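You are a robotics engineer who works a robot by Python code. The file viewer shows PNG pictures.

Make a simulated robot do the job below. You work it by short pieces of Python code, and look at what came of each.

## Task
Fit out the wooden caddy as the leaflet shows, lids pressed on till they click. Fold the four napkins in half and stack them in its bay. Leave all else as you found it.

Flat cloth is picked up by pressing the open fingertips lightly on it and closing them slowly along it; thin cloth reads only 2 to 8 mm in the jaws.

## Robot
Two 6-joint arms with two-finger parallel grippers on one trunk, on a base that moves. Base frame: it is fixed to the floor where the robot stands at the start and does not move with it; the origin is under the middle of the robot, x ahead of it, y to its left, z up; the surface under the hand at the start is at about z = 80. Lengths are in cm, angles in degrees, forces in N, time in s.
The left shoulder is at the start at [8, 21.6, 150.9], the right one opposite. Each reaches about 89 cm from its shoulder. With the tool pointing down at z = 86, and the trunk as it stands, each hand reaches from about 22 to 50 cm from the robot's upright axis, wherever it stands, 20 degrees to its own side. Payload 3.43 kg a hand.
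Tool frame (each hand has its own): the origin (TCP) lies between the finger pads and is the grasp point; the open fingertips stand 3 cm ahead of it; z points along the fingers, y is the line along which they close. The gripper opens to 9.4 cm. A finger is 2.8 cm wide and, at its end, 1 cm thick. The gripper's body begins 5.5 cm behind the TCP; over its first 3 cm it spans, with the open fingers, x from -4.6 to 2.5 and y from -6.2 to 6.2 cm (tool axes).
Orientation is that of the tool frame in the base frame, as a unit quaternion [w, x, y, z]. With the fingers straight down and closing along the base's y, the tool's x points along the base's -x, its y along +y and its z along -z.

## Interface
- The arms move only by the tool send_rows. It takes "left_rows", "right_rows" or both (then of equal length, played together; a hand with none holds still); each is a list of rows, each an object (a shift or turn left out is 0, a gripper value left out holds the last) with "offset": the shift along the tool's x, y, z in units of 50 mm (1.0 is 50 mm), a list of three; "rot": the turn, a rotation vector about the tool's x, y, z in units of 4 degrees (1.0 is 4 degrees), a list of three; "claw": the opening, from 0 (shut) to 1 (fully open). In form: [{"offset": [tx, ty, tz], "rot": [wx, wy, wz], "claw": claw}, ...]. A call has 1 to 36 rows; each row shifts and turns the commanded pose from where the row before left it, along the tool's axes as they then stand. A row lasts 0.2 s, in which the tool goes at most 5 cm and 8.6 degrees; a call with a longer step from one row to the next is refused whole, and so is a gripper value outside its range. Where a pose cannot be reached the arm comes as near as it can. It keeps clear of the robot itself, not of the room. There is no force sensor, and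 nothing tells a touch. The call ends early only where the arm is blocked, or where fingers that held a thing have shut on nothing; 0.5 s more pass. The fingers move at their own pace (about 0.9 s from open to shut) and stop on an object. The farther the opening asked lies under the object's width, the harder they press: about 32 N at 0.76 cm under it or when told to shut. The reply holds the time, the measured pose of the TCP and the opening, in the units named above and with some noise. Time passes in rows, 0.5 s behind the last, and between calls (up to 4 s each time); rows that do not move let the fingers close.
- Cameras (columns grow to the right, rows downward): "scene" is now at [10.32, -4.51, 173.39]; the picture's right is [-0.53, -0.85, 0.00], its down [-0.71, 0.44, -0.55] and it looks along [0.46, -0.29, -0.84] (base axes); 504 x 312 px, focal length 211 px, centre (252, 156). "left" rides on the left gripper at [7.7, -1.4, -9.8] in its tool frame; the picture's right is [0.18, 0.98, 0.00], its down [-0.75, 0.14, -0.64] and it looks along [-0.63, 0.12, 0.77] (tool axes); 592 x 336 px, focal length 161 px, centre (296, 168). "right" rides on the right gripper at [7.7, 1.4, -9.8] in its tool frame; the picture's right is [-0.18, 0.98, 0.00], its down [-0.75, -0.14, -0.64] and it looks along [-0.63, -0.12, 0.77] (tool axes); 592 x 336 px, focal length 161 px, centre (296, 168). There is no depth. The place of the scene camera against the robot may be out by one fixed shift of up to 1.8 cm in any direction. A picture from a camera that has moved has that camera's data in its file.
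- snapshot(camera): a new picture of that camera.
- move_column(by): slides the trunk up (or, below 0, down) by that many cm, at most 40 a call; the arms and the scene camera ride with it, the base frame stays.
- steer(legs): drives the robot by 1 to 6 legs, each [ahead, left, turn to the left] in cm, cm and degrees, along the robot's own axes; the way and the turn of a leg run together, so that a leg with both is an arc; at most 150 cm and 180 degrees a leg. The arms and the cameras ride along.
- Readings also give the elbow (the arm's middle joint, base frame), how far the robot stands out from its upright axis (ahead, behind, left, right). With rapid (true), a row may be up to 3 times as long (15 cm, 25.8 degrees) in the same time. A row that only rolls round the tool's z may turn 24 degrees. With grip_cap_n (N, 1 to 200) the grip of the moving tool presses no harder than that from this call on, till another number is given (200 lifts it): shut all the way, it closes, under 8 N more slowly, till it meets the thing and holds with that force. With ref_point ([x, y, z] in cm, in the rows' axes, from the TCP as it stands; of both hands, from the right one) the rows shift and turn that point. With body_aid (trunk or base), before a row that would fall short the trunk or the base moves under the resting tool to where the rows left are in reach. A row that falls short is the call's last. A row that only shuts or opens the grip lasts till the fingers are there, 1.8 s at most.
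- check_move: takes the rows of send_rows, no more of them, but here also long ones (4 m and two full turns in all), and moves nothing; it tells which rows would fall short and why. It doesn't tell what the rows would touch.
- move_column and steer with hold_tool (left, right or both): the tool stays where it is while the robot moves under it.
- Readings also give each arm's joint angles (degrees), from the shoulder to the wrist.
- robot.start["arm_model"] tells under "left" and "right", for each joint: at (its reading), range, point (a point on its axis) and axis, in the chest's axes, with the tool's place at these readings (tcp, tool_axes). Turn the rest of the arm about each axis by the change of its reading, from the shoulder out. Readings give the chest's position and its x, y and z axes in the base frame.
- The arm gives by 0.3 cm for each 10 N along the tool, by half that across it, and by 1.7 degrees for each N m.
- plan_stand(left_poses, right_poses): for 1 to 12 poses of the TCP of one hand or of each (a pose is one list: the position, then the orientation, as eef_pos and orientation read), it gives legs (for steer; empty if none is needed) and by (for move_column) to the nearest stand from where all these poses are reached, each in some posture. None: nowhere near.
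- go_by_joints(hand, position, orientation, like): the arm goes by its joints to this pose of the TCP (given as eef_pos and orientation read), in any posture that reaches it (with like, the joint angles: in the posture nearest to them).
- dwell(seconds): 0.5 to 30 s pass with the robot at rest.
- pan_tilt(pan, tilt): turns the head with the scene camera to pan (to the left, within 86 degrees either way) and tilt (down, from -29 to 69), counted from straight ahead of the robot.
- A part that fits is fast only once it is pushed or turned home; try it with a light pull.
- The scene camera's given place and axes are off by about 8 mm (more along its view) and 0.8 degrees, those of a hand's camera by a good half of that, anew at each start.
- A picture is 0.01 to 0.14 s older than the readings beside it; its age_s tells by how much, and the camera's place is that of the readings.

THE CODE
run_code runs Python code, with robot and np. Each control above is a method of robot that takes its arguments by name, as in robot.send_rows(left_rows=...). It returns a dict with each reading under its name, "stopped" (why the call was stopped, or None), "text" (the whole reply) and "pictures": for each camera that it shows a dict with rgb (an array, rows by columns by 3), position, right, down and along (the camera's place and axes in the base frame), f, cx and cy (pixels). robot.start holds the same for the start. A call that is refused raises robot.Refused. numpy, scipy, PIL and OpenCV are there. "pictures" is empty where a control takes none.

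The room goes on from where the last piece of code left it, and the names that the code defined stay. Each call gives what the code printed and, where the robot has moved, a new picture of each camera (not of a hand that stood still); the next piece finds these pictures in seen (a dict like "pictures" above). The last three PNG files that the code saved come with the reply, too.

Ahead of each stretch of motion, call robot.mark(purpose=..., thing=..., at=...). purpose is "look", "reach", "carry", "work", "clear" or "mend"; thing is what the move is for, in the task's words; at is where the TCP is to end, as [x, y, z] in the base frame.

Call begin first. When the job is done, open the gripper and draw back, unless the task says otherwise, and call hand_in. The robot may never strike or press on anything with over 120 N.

Request:
begin()

```text
The code runs in /workdir/runs/start0.
t: 0.0
left_eef_pos: [52.35, -9.23, 98.85]
left_orientation: [0.0, 0.0, 1.0, 0.0]
left_finger_gap: 9.41
left_joint angles: [-34.8, 31.5, 0.0, 60.7, 0.0, -92.1, 34.7]
left_elbow: [26.1, 9.0, 121.9]
right_eef_pos: [32.52, -44.49, 103.55]
right_orientation: [0.0, 0.0, 1.0, -0.001]
right_finger_gap: 9.41
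right_joint angles: [43.1, -1.1, 0.0, 115.1, -0.1, -113.9, -43.1]
right_elbow: [10.2, -23.6, 114.6]
trunk travel left (down, up): [-84.0, 0.0]
robot x, y, heading: [0.1, 0.05, 0.2]
stands out: [58.0, 33.0, 31.0, 51.0]
chest position: [0.03, -0.02, 150.84]
chest axes: [[1.0, 0.0, -0.0002], [0.0, 1.0, 0.0001], [0.0002, -0.0001, 1.0]]
head pan, tilt: [-31.7, 56.9]
at 0 s; pictures: scene, right, left
```

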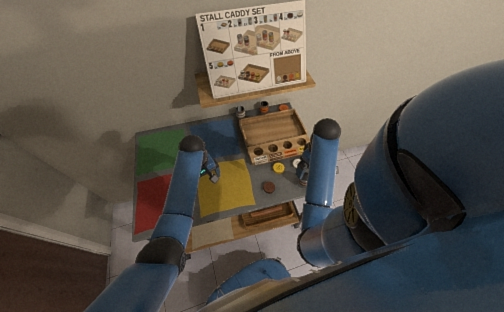

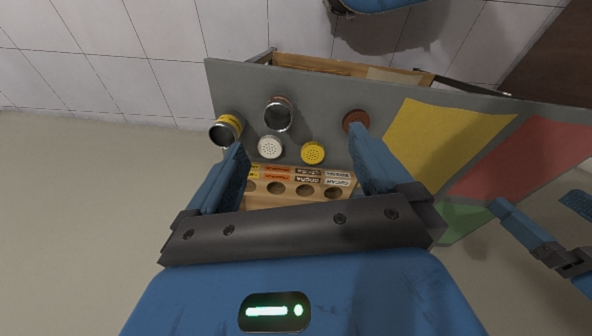

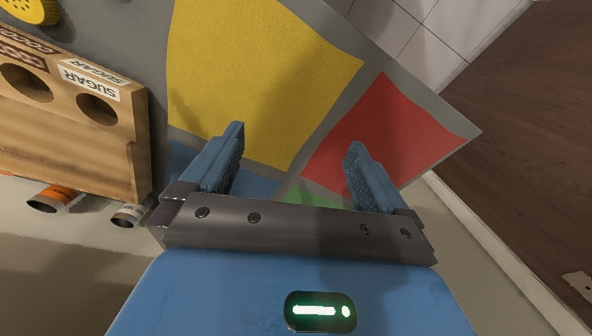

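```python
import numpy as np, cv2, json
from PIL import Image
S=robot.start
print(S.keys())
for k,v in S['pictures'].items():
    print(k,{a:(b if a!='rgb' else b.shape) for a,b in v.items()})
print(json.dumps(S['arm_model'],default=str))
print(S['text'])
def up(img,name,box=None,s=3):
    if box: img=img[box[1]:box[3],box[0]:box[2]]
    im=cv2.resize(img,None,fx=s,fy=s,interpolation=cv2.INTER_CUBIC)
    Image.fromarray(im).save(name)
up(S['pictures']['scene']['rgb'],'a.png',(180,0,330,110),8)
up(S['pictures']['scene']['rgb'],'b.png',(120,90,350,260),6)
up(S['pictures']['right']['rgb'],'c.png',(180,40,500,240),4)
```

```text
dict_keys(['stopped', 'text', 't', 'left_eef_pos', 'left_orientation', 'left_finger_gap', 'left_joint angles', 'left_elbow', 'right_eef_pos', 'right_orientation', 'right_finger_gap', 'right_joint angles', 'right_elbow', 'trunk travel left (down, up)', 'robot x, y, heading', 'stands out', 'chest position', 'chest axes', 'head pan, tilt', 'pictures', 'arm_model'])
scene {'position': array([ 10.32,  -4.51, 173.39]), 'right': array([-0.5254, -0.8509,  0.    ]), 'down': array([-0.7131,  0.4403, -0.5456]), 'along': array([ 0.4642, -0.2866, -0.8381]), 'f': 211.4, 'cx': 252.0, 'cy': 156.0, 'age_s': 0.128, 'rgb': (312, 504, 3)}
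right {'position': array([ 24.79, -43.05, 113.33]), 'right': array([ 0.183 ,  0.9831, -0.0023]), 'down': array([ 0.7533, -0.1388,  0.6429]), 'along': array([ 0.6317, -0.1193, -0.766 ]), 'f': 160.9, 'cx': 296.0, 'cy': 168.0, 'age_s': 0.123, 'rgb': (336, 592, 3)}
left {'position': array([ 44.72, -10.63, 108.7 ]), 'right': array([-0.184 ,  0.9829, -0.0014]), 'down': array([0.7532, 0.142 , 0.6422]), 'along': array([ 0.6315,  0.1171, -0.7665]), 'f': 160.9, 'cx': 296.0, 'cy': 168.0, 'age_s': 0.14, 'rgb': (336, 592, 3)}
{"left": {"at": [-34.77, 31.48, 0.0, 60.68, 0.0, -92.13, 34.73], "range": [[-107.0, 107.0], [-66.0, 124.0], [0.0, 0.0], [2.0, 147.0], [-164.0, 164.0], [-115.0, 115.0], [-172.0, 172.0]], "point": [[7.97, 21.58, 10.21], [7.97, 21.58, 0.02], [12.64, 18.34, -9.25], [26.12, 8.98, -28.95], [34.57, 3.11, -32.26], [52.3, -9.19, -31.45], [52.3, -9.2, -38.45]], "axis": [[-0.0002, 0.0001, 1.0], [-0.5703, -0.8215, 0.0], [0.0, 0.0, 0.0], [-0.5703, -0.8215, 0.0], [-0.8209, 0.5699, -0.0379], [-0.5703, -0.8215, 0.0001], [-0.0006, 0.0005, 1.0]], "slides": [false, false, false, false, false, false, false], "tcp": [52.31, -9.2, -51.95], "tool_axes": [[-1.0, 0.0007, -0.0006], [0.0007, 1.0, -0.0005], [0.0006, -0.0005, -1.0]]}, "right": {"at": [43.07, -1.1, 0.0, 115.08, -0.05, -113.91, -43.11], "range": [[-107.0, 107.0], [-66.0, 124.0], [0.0, 0.0], [2.0, 147.0], [-164.0, 164.0], [-115.0, 115.0], [-172.0, 172.0]], "point": [[7.97, -21.55, 10.21], [7.97, -21.55, 0.02], [7.82, -21.41, -10.85], [10.17, -23.6, -36.28], [18.05, -30.97, -35.53], [32.46, -44.44, -26.75], [32.47, -44.45, -33.75]], "axis": [[0.0002, -0.0001, -1.0], [-0.6829, -0.7305, -0.0001], [0.0, 0.0, 0.0], [-0.6829, -0.7305, -0.0001], [0.6674, -0.6239, 0.4066], [-0.6832, -0.7303, 0.0008], [0.0005, -0.0015, -1.0]], "slides":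 [false, false, false, false, false, false, false], "tcp": [32.47, -44.47, -47.25], "tool_axes": [[-1.0, -0.0004, -0.0005], [-0.0004, 1.0, -0.0015], [0.0005, -0.0015, -1.0]]}}
t: 0.0
left_eef_pos: [52.35, -9.23, 98.85]
left_orientation: [0.0, 0.0, 1.0, 0.0]
left_finger_gap: 9.41
left_joint angles: [-34.8, 31.5, 0.0, 60.7, 0.0, -92.1, 34.7]
left_elbow: [26.1, 9.0, 121.9]
right_eef_pos: [32.52, -44.49, 103.55]
right_orientation: [0.0, 0.0, 1.0, -0.001]
right_finger_gap: 9.41
right_joint angles: [43.1, -1.1, 0.0, 115.1, -0.1, -113.9, -43.1]
right_elbow: [10.2, -23.6, 114.6]
trunk travel left (down, up): [-84.0, 0.0]
robot x, y, heading: [0.1, 0.05, 0.2]
stands out: [58.0, 33.0, 31.0, 51.0]
chest position: [0.03, -0.02, 150.84]
chest axes: [[1.0, 0.0, -0.0002], [0.0, 1.0, 0.0001], [0.0002, -0.0001, 1.0]]
head pan, tilt: [-31.7, 56.9]
at 0 s; pictures: a.png, b.png, c.png
```

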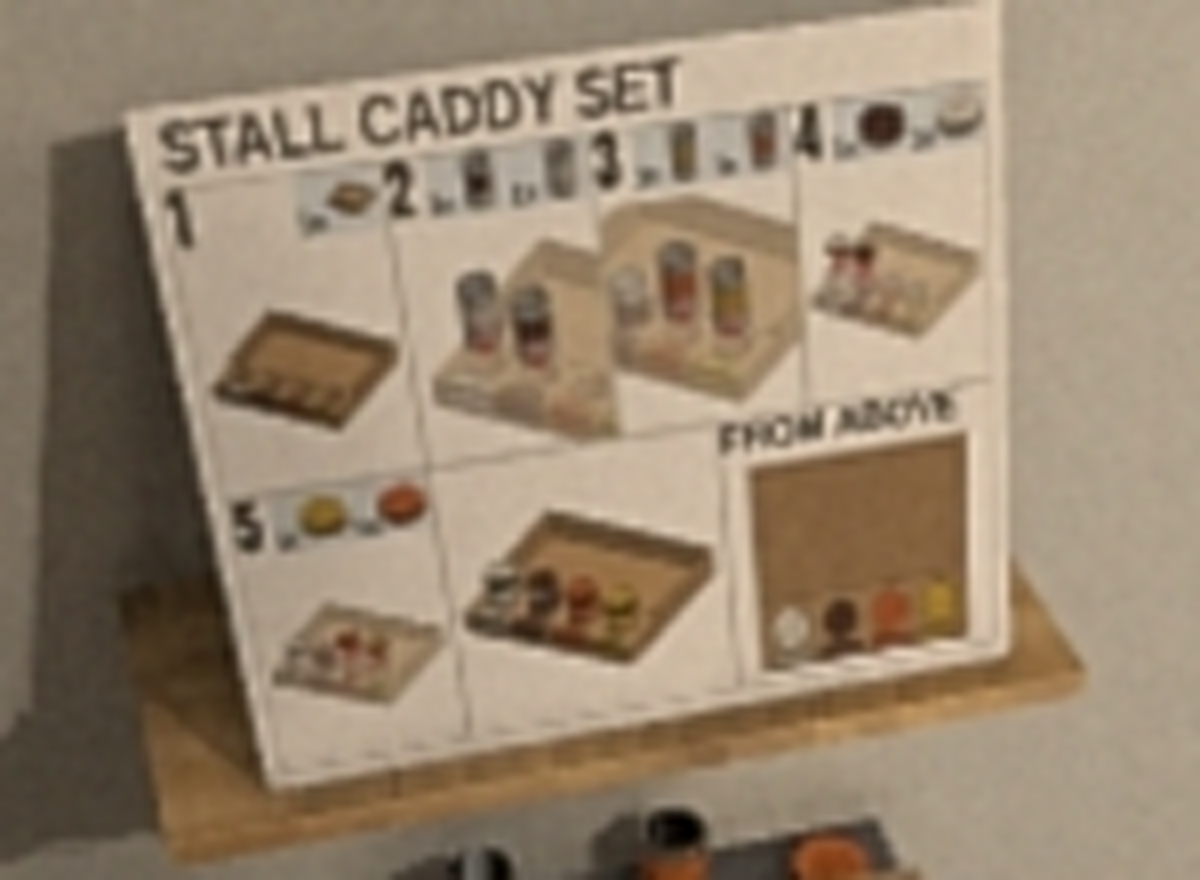

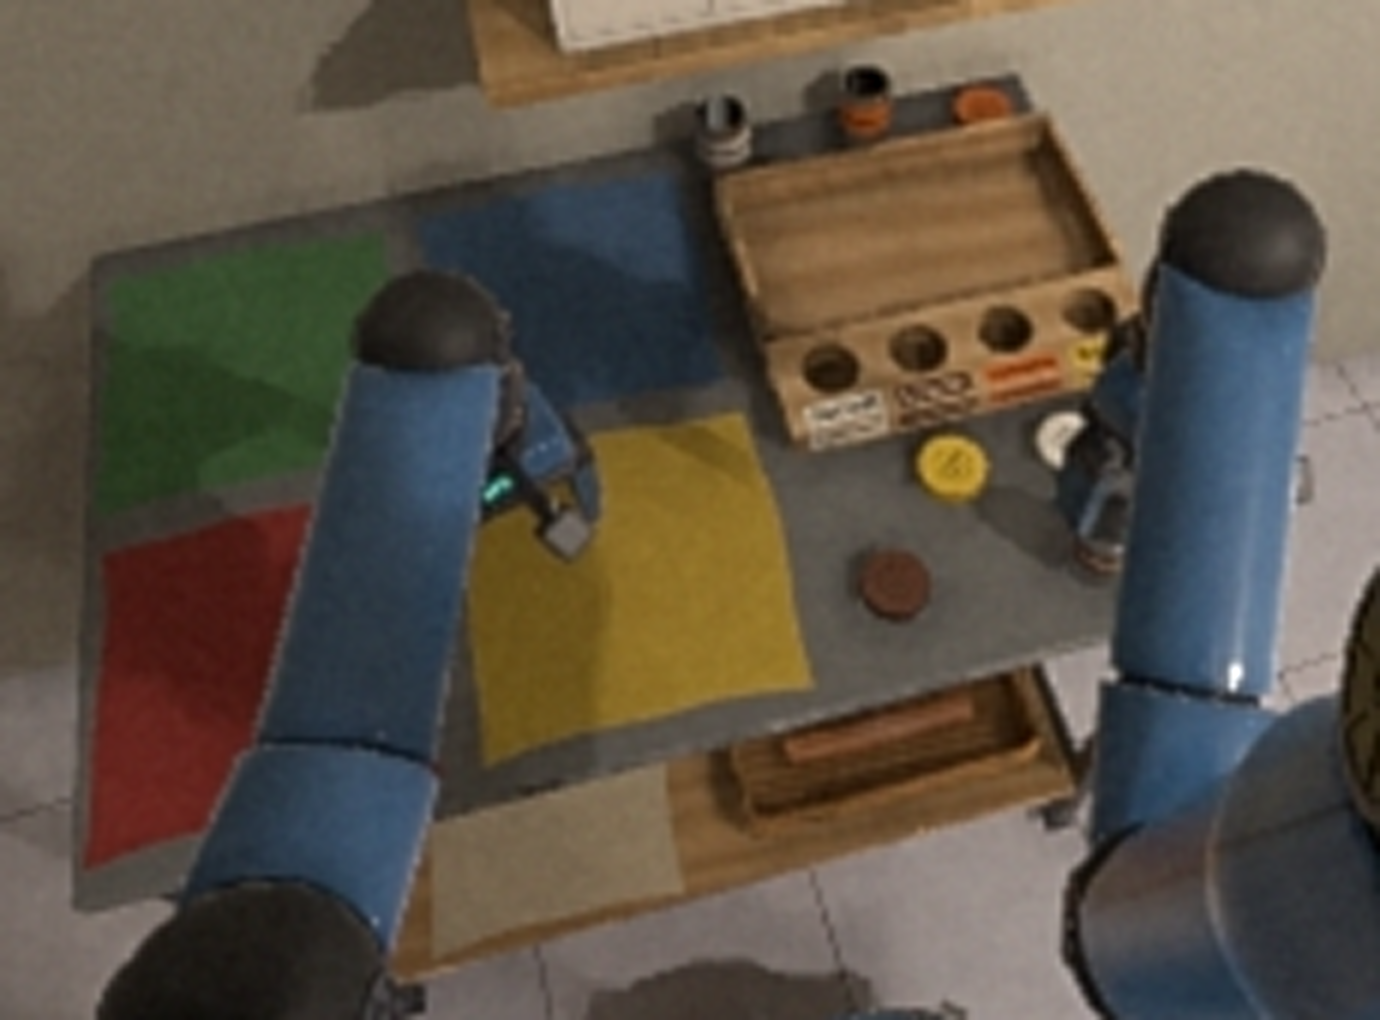

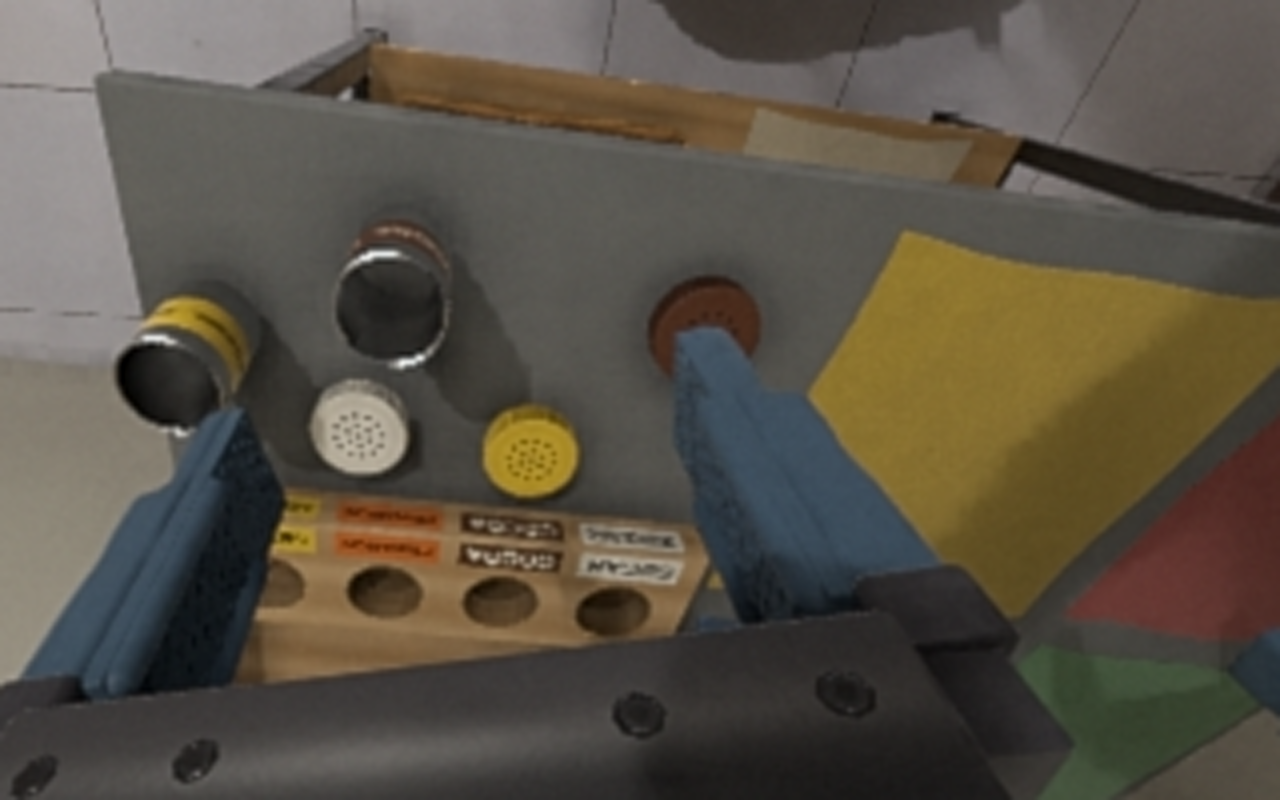

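```python
def snap(cam,n=1):
    ims=[]
    for i in range(n):
        r=robot.snapshot(camera=cam)
        p=dict(r['pictures'][cam]); ims.append(p['rgb'].astype(np.float32))
    p['rgb']=np.clip(np.mean(ims,0),0,255).astype(np.uint8); p['f32']=np.mean(ims,0)
    return p
def proj(p,X):
    X=np.asarray(X,float); d=X-np.array(p['position'])
    z=d@np.array(p['along'])
    return np.stack([p['cx']+p['f']*(d@np.array(p['right']))/z, p['cy']+p['f']*(d@np.array(p['down']))/z],-1)
def ray(p,u,v):
    d=np.array(p['along'])+(u-p['cx'])/p['f']*np.array(p['right'])+(v-p['cy'])/p['f']*np.array(p['down'])
    return d/np.linalg.norm(d)
def hit(p,u,v,z):
    d=ray(p,u,v); o=np.array(p['position']); return o+d*(z-o[2])/d[2]
def ortho(p,z,xr,yr,s=10,grid=5,name=None):
    # image: up = +x, right = -y
    xs=np.arange(xr[1],xr[0],-1/s); ys=np.arange(yr[1],yr[0],-1/s)
    X,Y=np.meshgrid(xs,ys,indexing='ij')
    P=np.stack([X,Y,np.full_like(X,z)],-1)
    uv=proj(p,P).astype(np.float32)
    im=cv2.remap(p['rgb'],uv[...,0]-0.5,uv[...,1]-0.5,cv2.INTER_CUBIC)
    im=np.ascontiguousarray(im)
    if grid:
        ov=im.copy()
        for x in np.arange(np.ceil(xr[0]/grid)*grid,xr[1],grid):
            r=int(round((xr[1]-x)*s)); cv2.line(ov,(0,r),(im.shape[1],r),(0,255,255),1)
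        for y in np.arange(np.ceil(yr[0]/grid)*grid,yr[1],grid):
            c=int(round((yr[1]-y)*s)); cv2.line(ov,(c,0),(c,im.shape[0]),(0,255,255),1)
        im=cv2.addWeighted(ov,0.3,im,0.7,0)
        for x in np.arange(np.ceil(xr[0]/grid)*grid,xr[1],grid):
            r=int(round((xr[1]-x)*s)); cv2.putText(im,'%g'%x,(2,r-2),0,0.45,(255,255,255),1)
        for y in np.arange(np.ceil(yr[0]/grid)*grid,yr[1],grid):
            c=int(round((yr[1]-y)*s)); cv2.putText(im,'%g'%y,(c+2,12),0,0.45,(255,255,255),1)
    if name: Image.fromarray(im).save(name)
    return im
sc0=snap('scene',12); r0=snap('right',6); l0=snap('left',6)
print(sc0['position'],r0['position'],l0['position'])
up(sc0['rgb'],'a.png',(190,0,315,105),10)
ortho(sc0,80,(10,95),(-75,45),11,name='b.png')
ortho(r0,80,(10,95),(-75,45),11,name='c.png')
```

```text
[ 10.32  -4.51 173.39] [ 24.79 -43.05 113.33] [ 44.72 -10.63 108.7 ]
at 0 s; pictures: a.png, b.png, c.png
```

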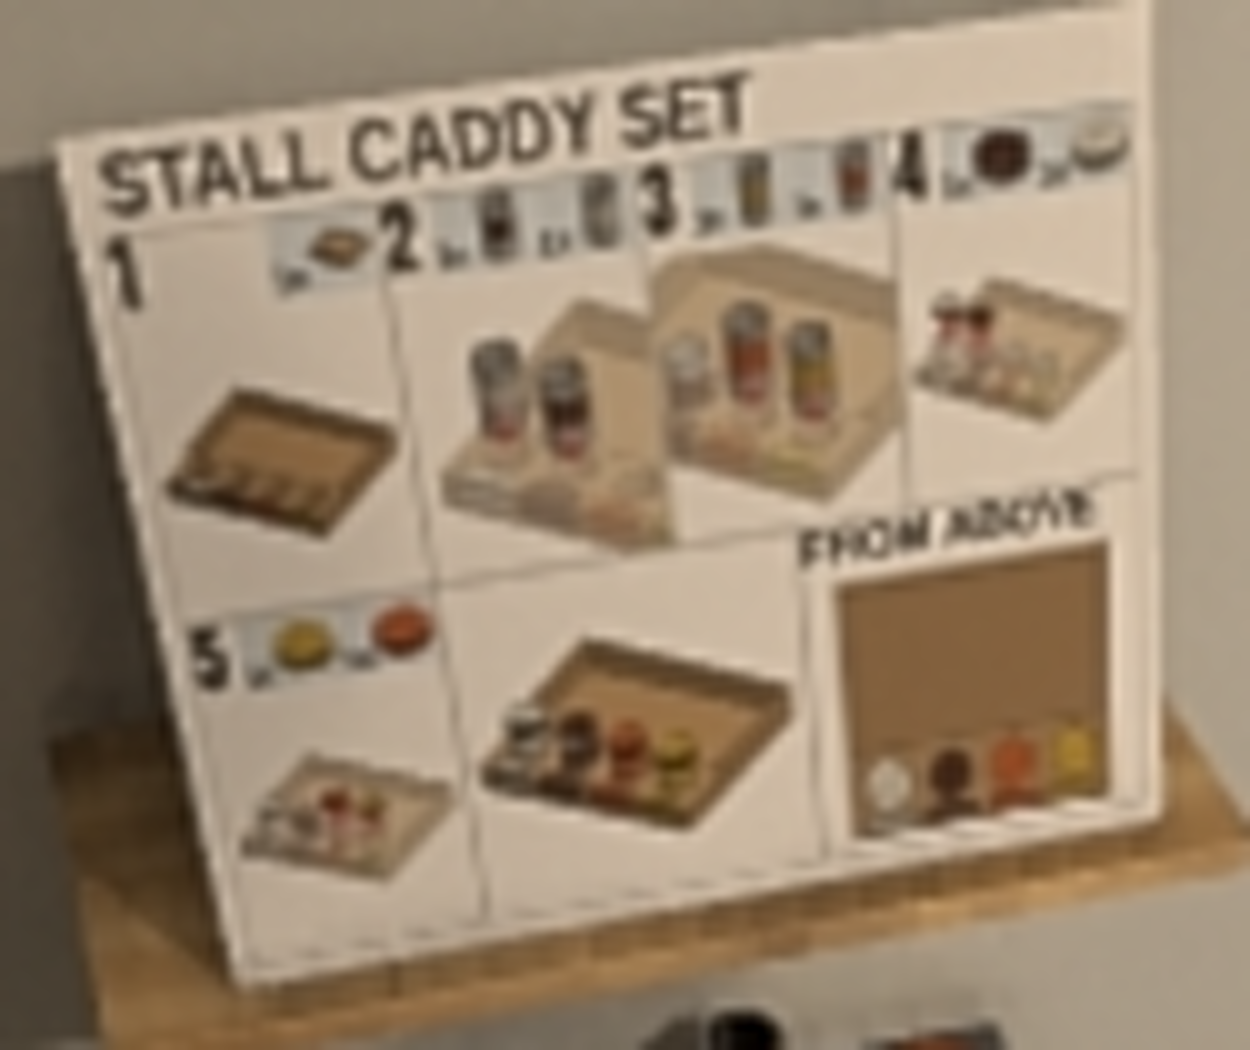

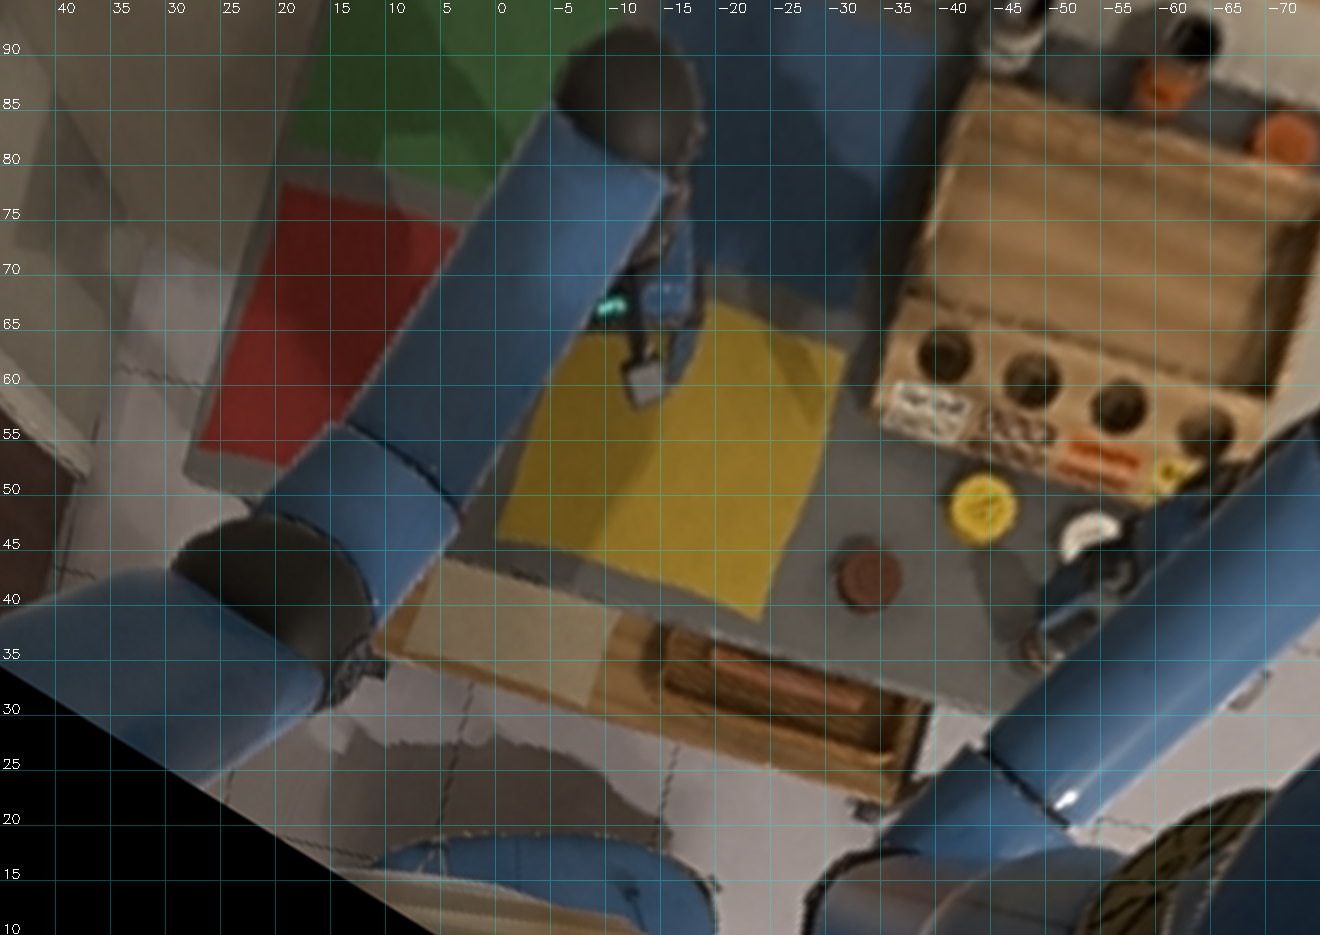

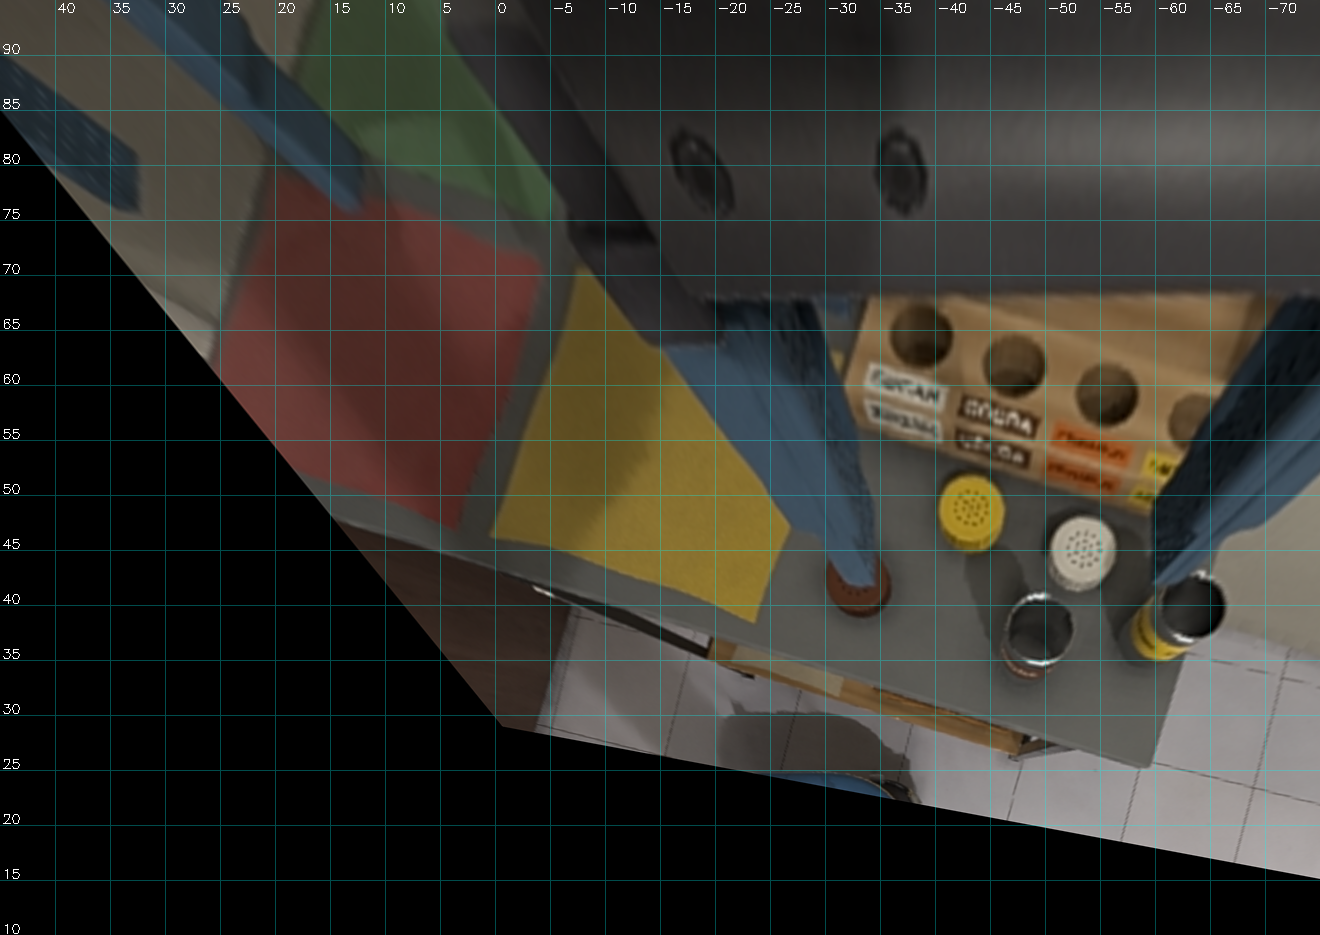

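```python
TH=np.radians(-17.0)
def Rz(a): 
    c,s=np.cos(a),np.sin(a); return np.array([[c,-s,0],[s,c,0],[0,0,1.]])
RT=Rz(TH)   # table axes in base frame (columns u,v,z)
def T2B(P): return np.asarray(P,float)@RT.T
def B2T(P): return np.asarray(P,float)@RT
def camT(p):
    q=dict(p)
    for k in('position','right','down','along'): q[k]=B2T(p[k])
    return q
ortho(camT(sc0),80,(30,115),(-60,55),11,name='a.png')
ortho(camT(l0),80,(30,115),(-60,55),11,name='b.png')
up(l0['rgb'],'c.png',(0,0,300,260),4)
```

```text
at 0 s; pictures: a.png, b.png, c.png
```

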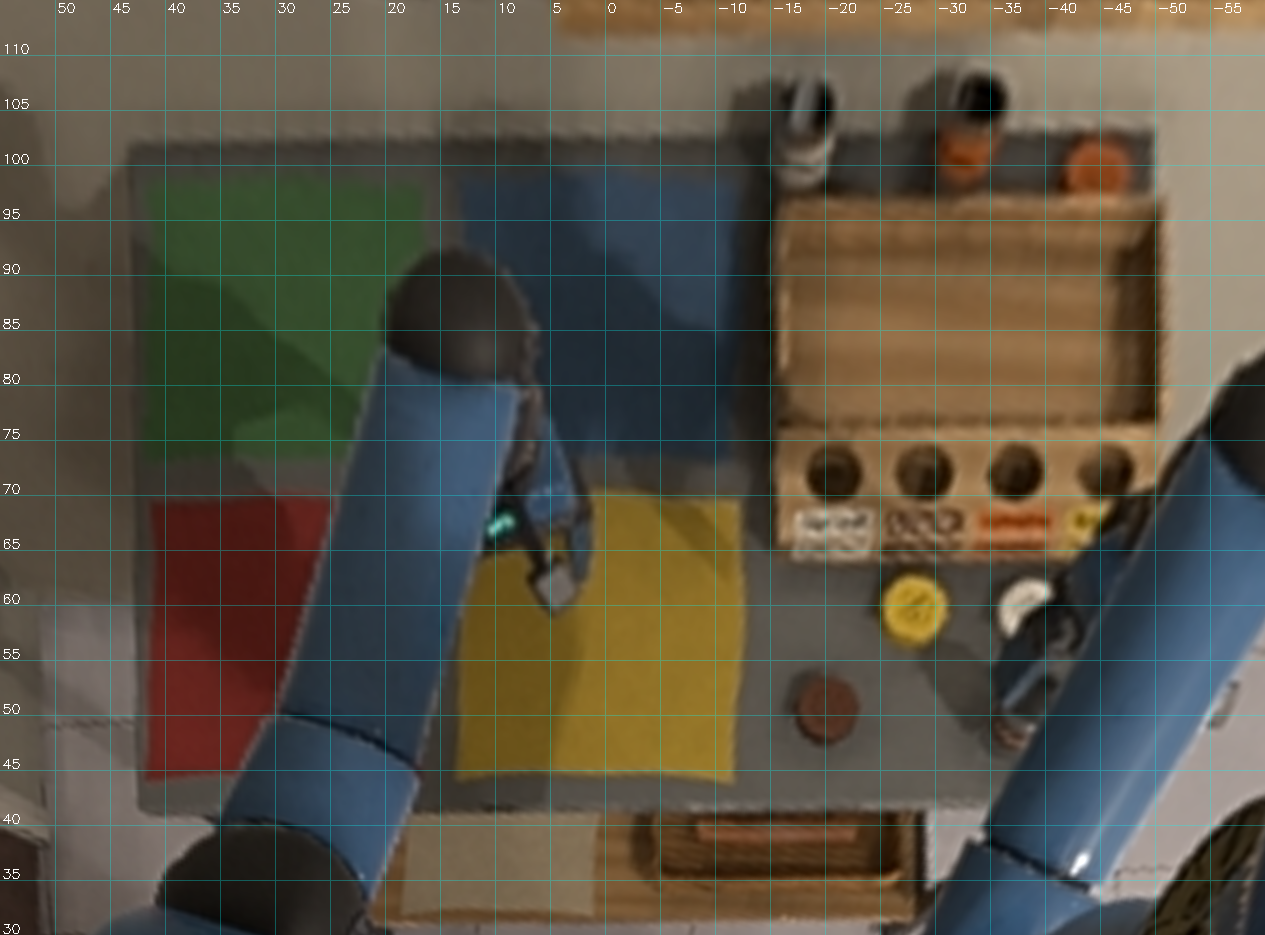

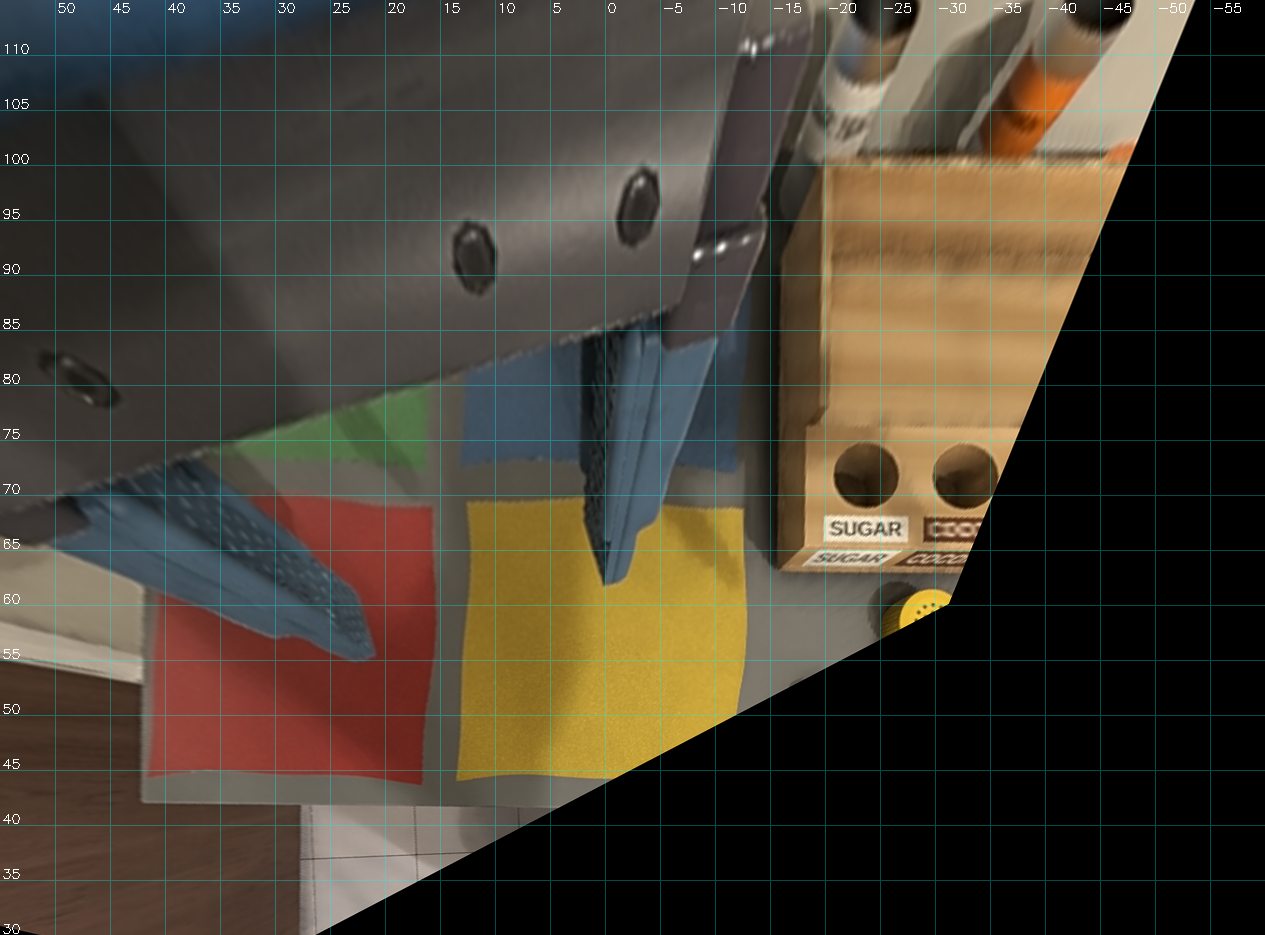

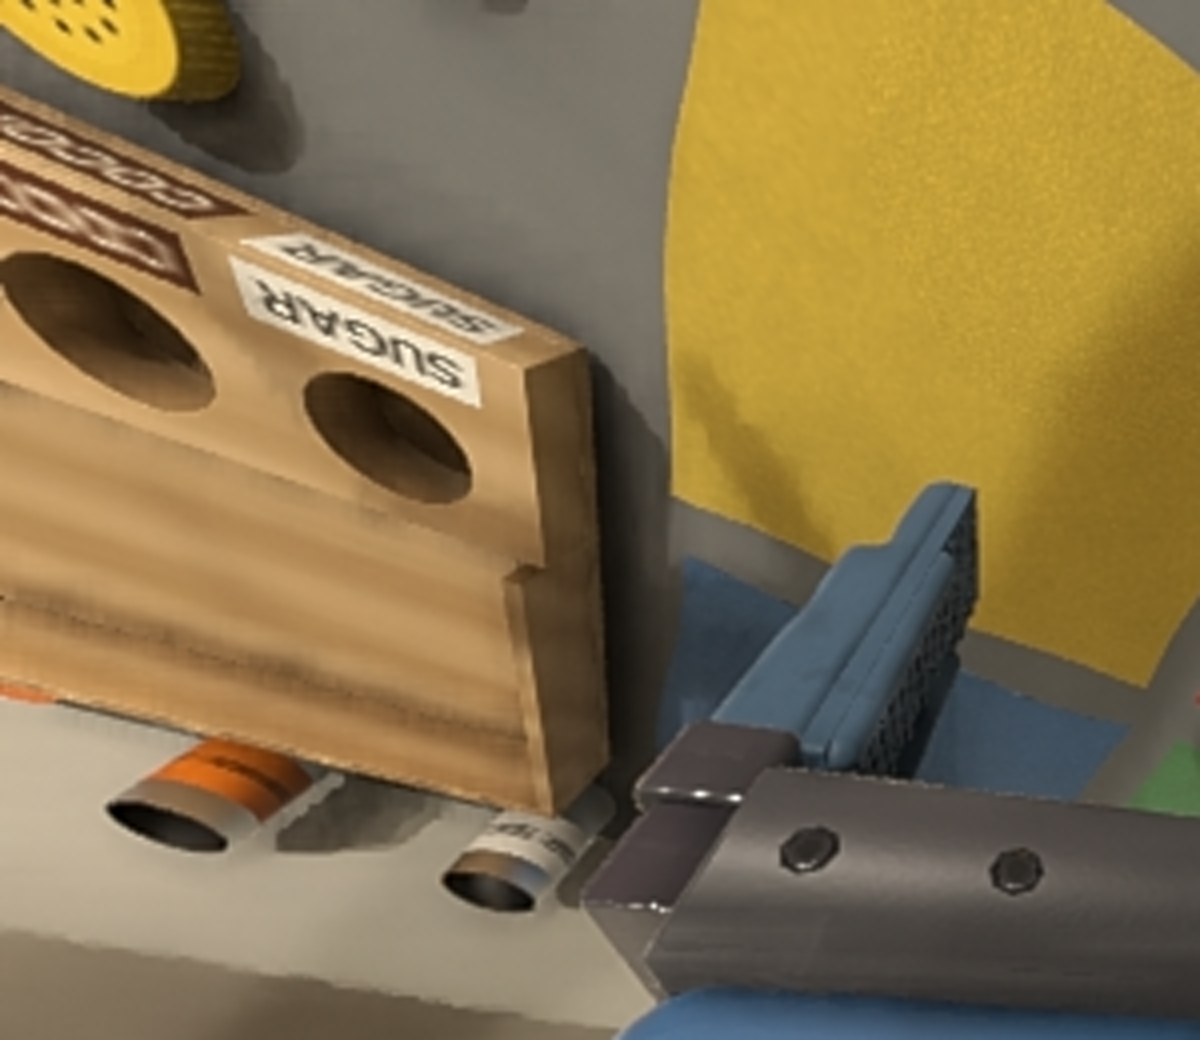

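```python
robot.mark(purpose="look",thing="floor and wall at the right end of the table",at=list(S['right_eef_pos']))
r=robot.pan_tilt(pan=-70,tilt=50)
print(r['text'])
sc1=snap('scene',6)
up(sc1['rgb'],'a.png',None,2.5)
ortho(camT(sc1),0,(-60,140),(-180,60),5,grid=10,name='b.png')
ortho(camT(sc0),0,(-60,140),(-120,120),5,grid=10,name='c.png')
```

```text
t: 1.4
left_eef_pos: [52.35, -9.23, 98.85]
left_orientation: [0.0, 0.0, 1.0, 0.0]
left_finger_gap: 9.41
left_joint angles: [-34.8, 31.5, 0.0, 60.7, 0.0, -92.1, 34.7]
left_elbow: [26.1, 9.0, 121.9]
right_eef_pos: [32.51, -44.5, 103.55]
right_orientation: [0.0, 0.0, 1.0, -0.001]
right_finger_gap: 9.41
right_joint angles: [43.1, -1.1, 0.0, 115.1, -0.1, -113.9, -43.1]
right_elbow: [10.2, -23.6, 114.6]
trunk travel left (down, up): [-84.0, 0.0]
robot x, y, heading: [0.1, 0.05, 0.2]
stands out: [58.0, 33.0, 31.0, 51.0]
chest position: [0.03, -0.02, 150.84]
chest axes: [[1.0, 0.0, -0.0002], [0.0, 1.0, 0.0001], [0.0002, -0.0001, 1.0]]
head pan, tilt: [-69.9, 50.1]
at 1 s; pictures: scene, a.png, b.png, c.png
```

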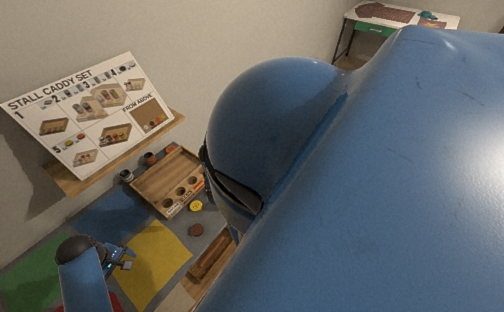

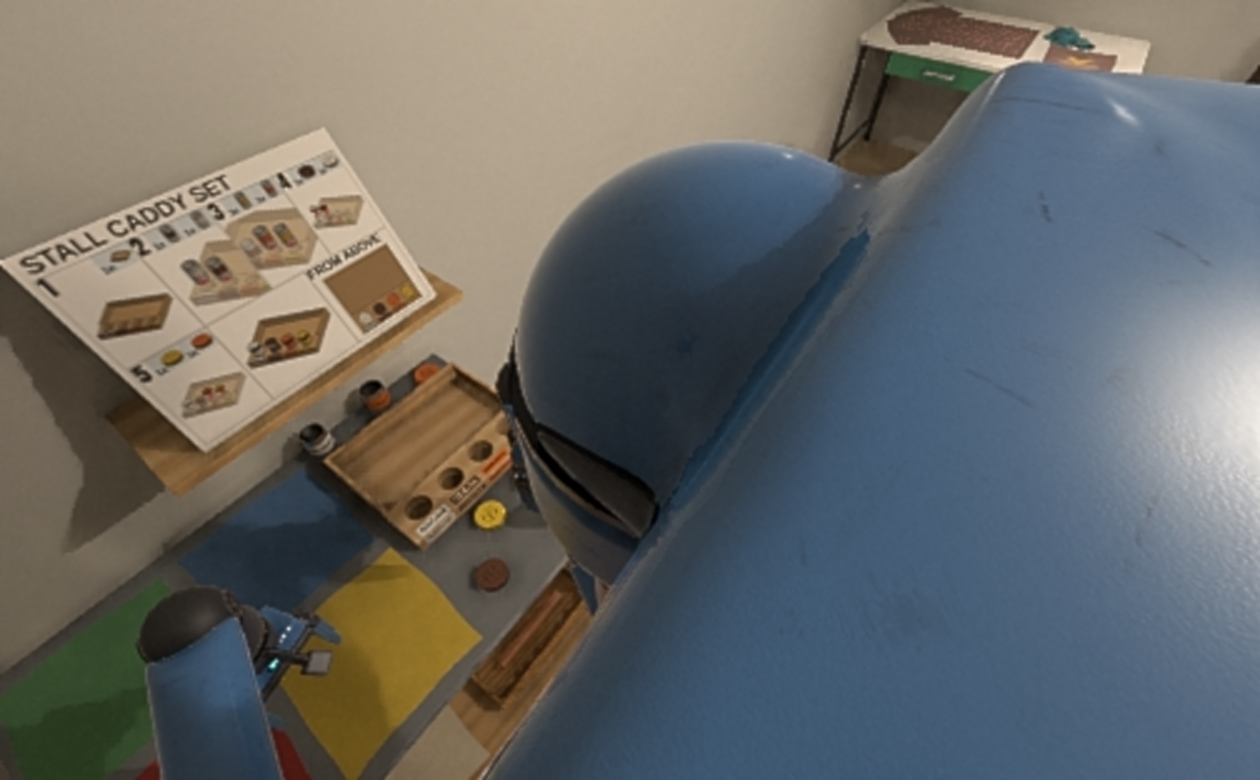

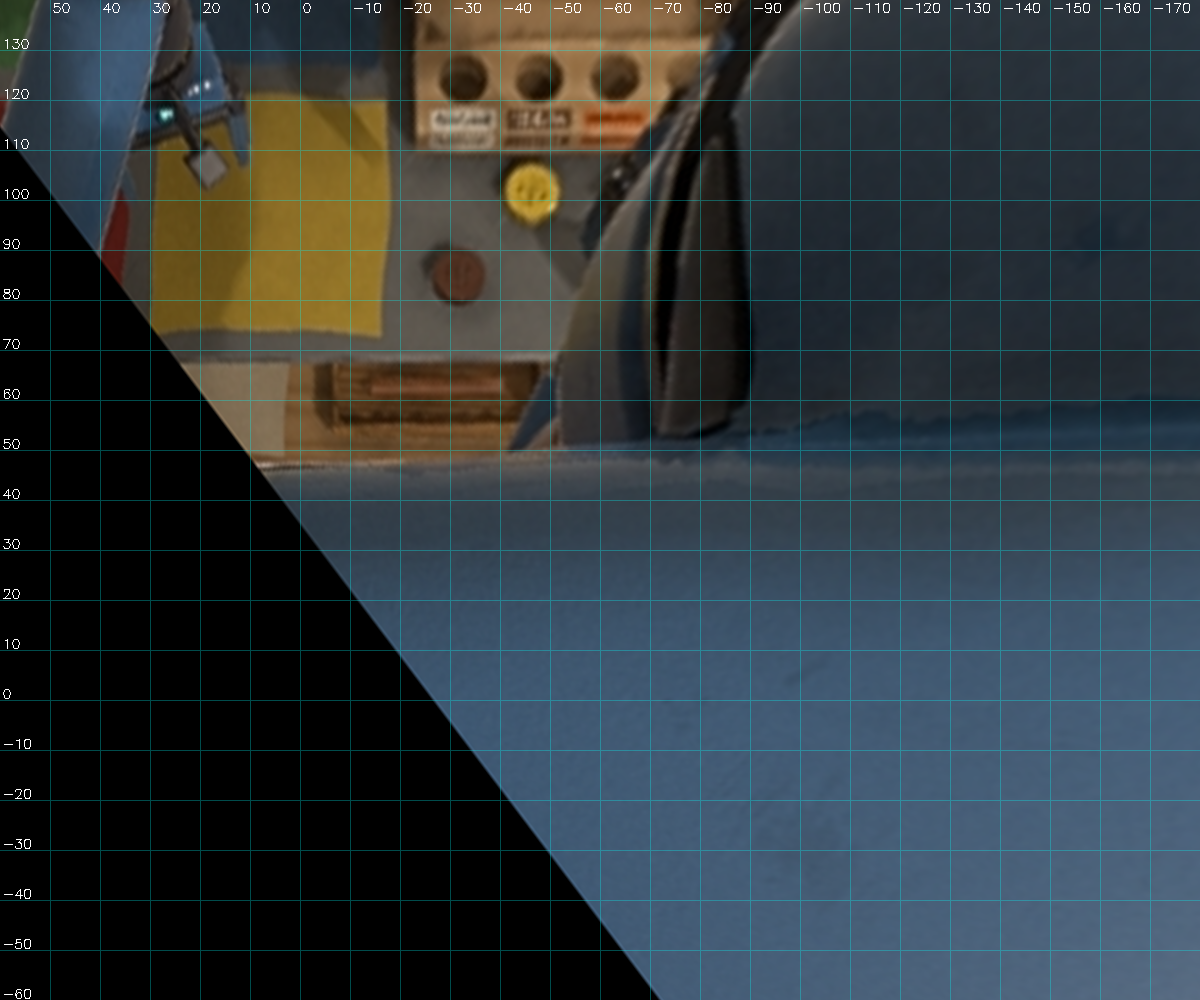

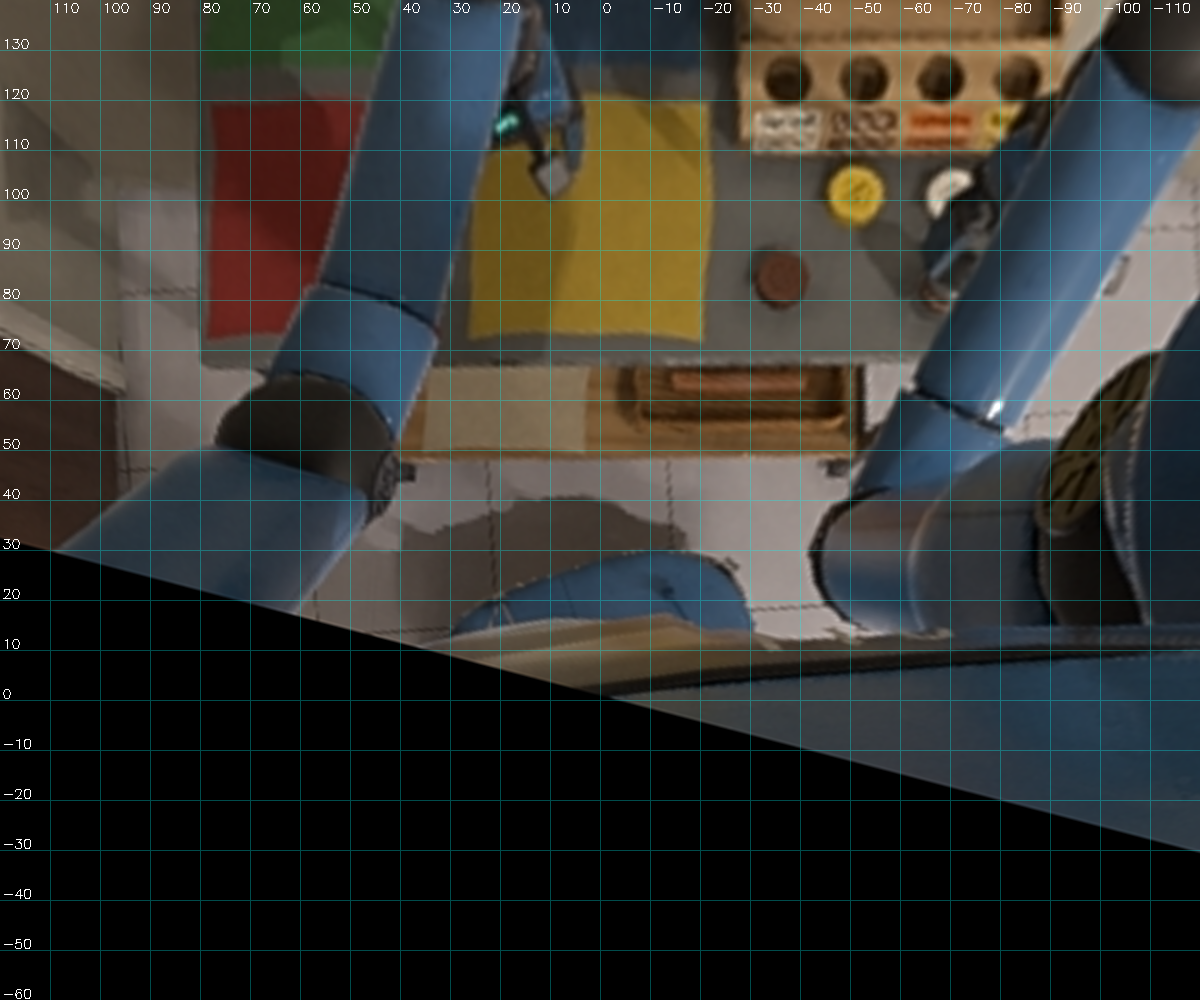

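```python
s0=camT(sc0); s1=camT(sc1); R0=camT(r0); L0=camT(l0)
def hitu(p,u,v,U):
    d=ray(p,u,v); o=np.array(p['position']); return o+d*(U-o[0])/d[0]
def tri(obs):
    A=np.zeros((3,3)); b=np.zeros(3)
    for p,u,v in obs:
        d=ray(p,u,v); M=np.eye(3)-np.outer(d,d); A+=M; b+=M@np.array(p['position'])
    X=np.linalg.solve(A,b)
    return X,[np.round(proj(p,X)-[u,v],1) for p,u,v in obs]
np.set_printoptions(precision=2,suppress=True,linewidth=160)
print('wall',hit(R0,20,110,0),hit(R0,200,129,0),hit(s0,340,150,0),hit(s0,360,146,0))
# shelf corners
print('front left',tri([(s0,180+172/8,862/8),(s1,178/2.5,495/2.5)]))
print('front right',tri([(s0,180+1088/8,680/8),(s1,463/2.5,295/2.5)]))
print('back left',tri([(s0,180+122/8,595/8),(s1,106/2.5,414/2.5)]))
for U in (103,105,108,112):
    print(U,hitu(s0,180+122/8,595/8,U))
up(r0['rgb'],'a.png',None,2.3)
up(l0['rgb'],'b.png',None,2.3)
up(sc1['rgb'],'c.png',(0,40,220,240),6)
```

```text
wall [  99.87 -223.84    0.  ] [ 100.52 -100.83    0.  ] [ 105.01 -116.61    0.  ] [ 104.35 -138.46    0.  ]
front left (array([ 84.25,   2.91, 105.61]), [array([0.1, 0.6]), array([-0.5, -0.6])])
front right (array([ 79.43, -48.89, 111.08]), [array([0.1, 0.9]), array([-0.5, -0.7])])
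back left (array([106.07,   2.81, 107.65]), [array([0.1, 0.4]), array([-0.4, -0.4])])
103 [103.     2.67 110.  ]
105 [105.     2.76 108.62]
108 [108.     2.88 106.55]
112 [112.     3.06 103.79]
at 1 s; pictures: a.png, b.png, c.png
```

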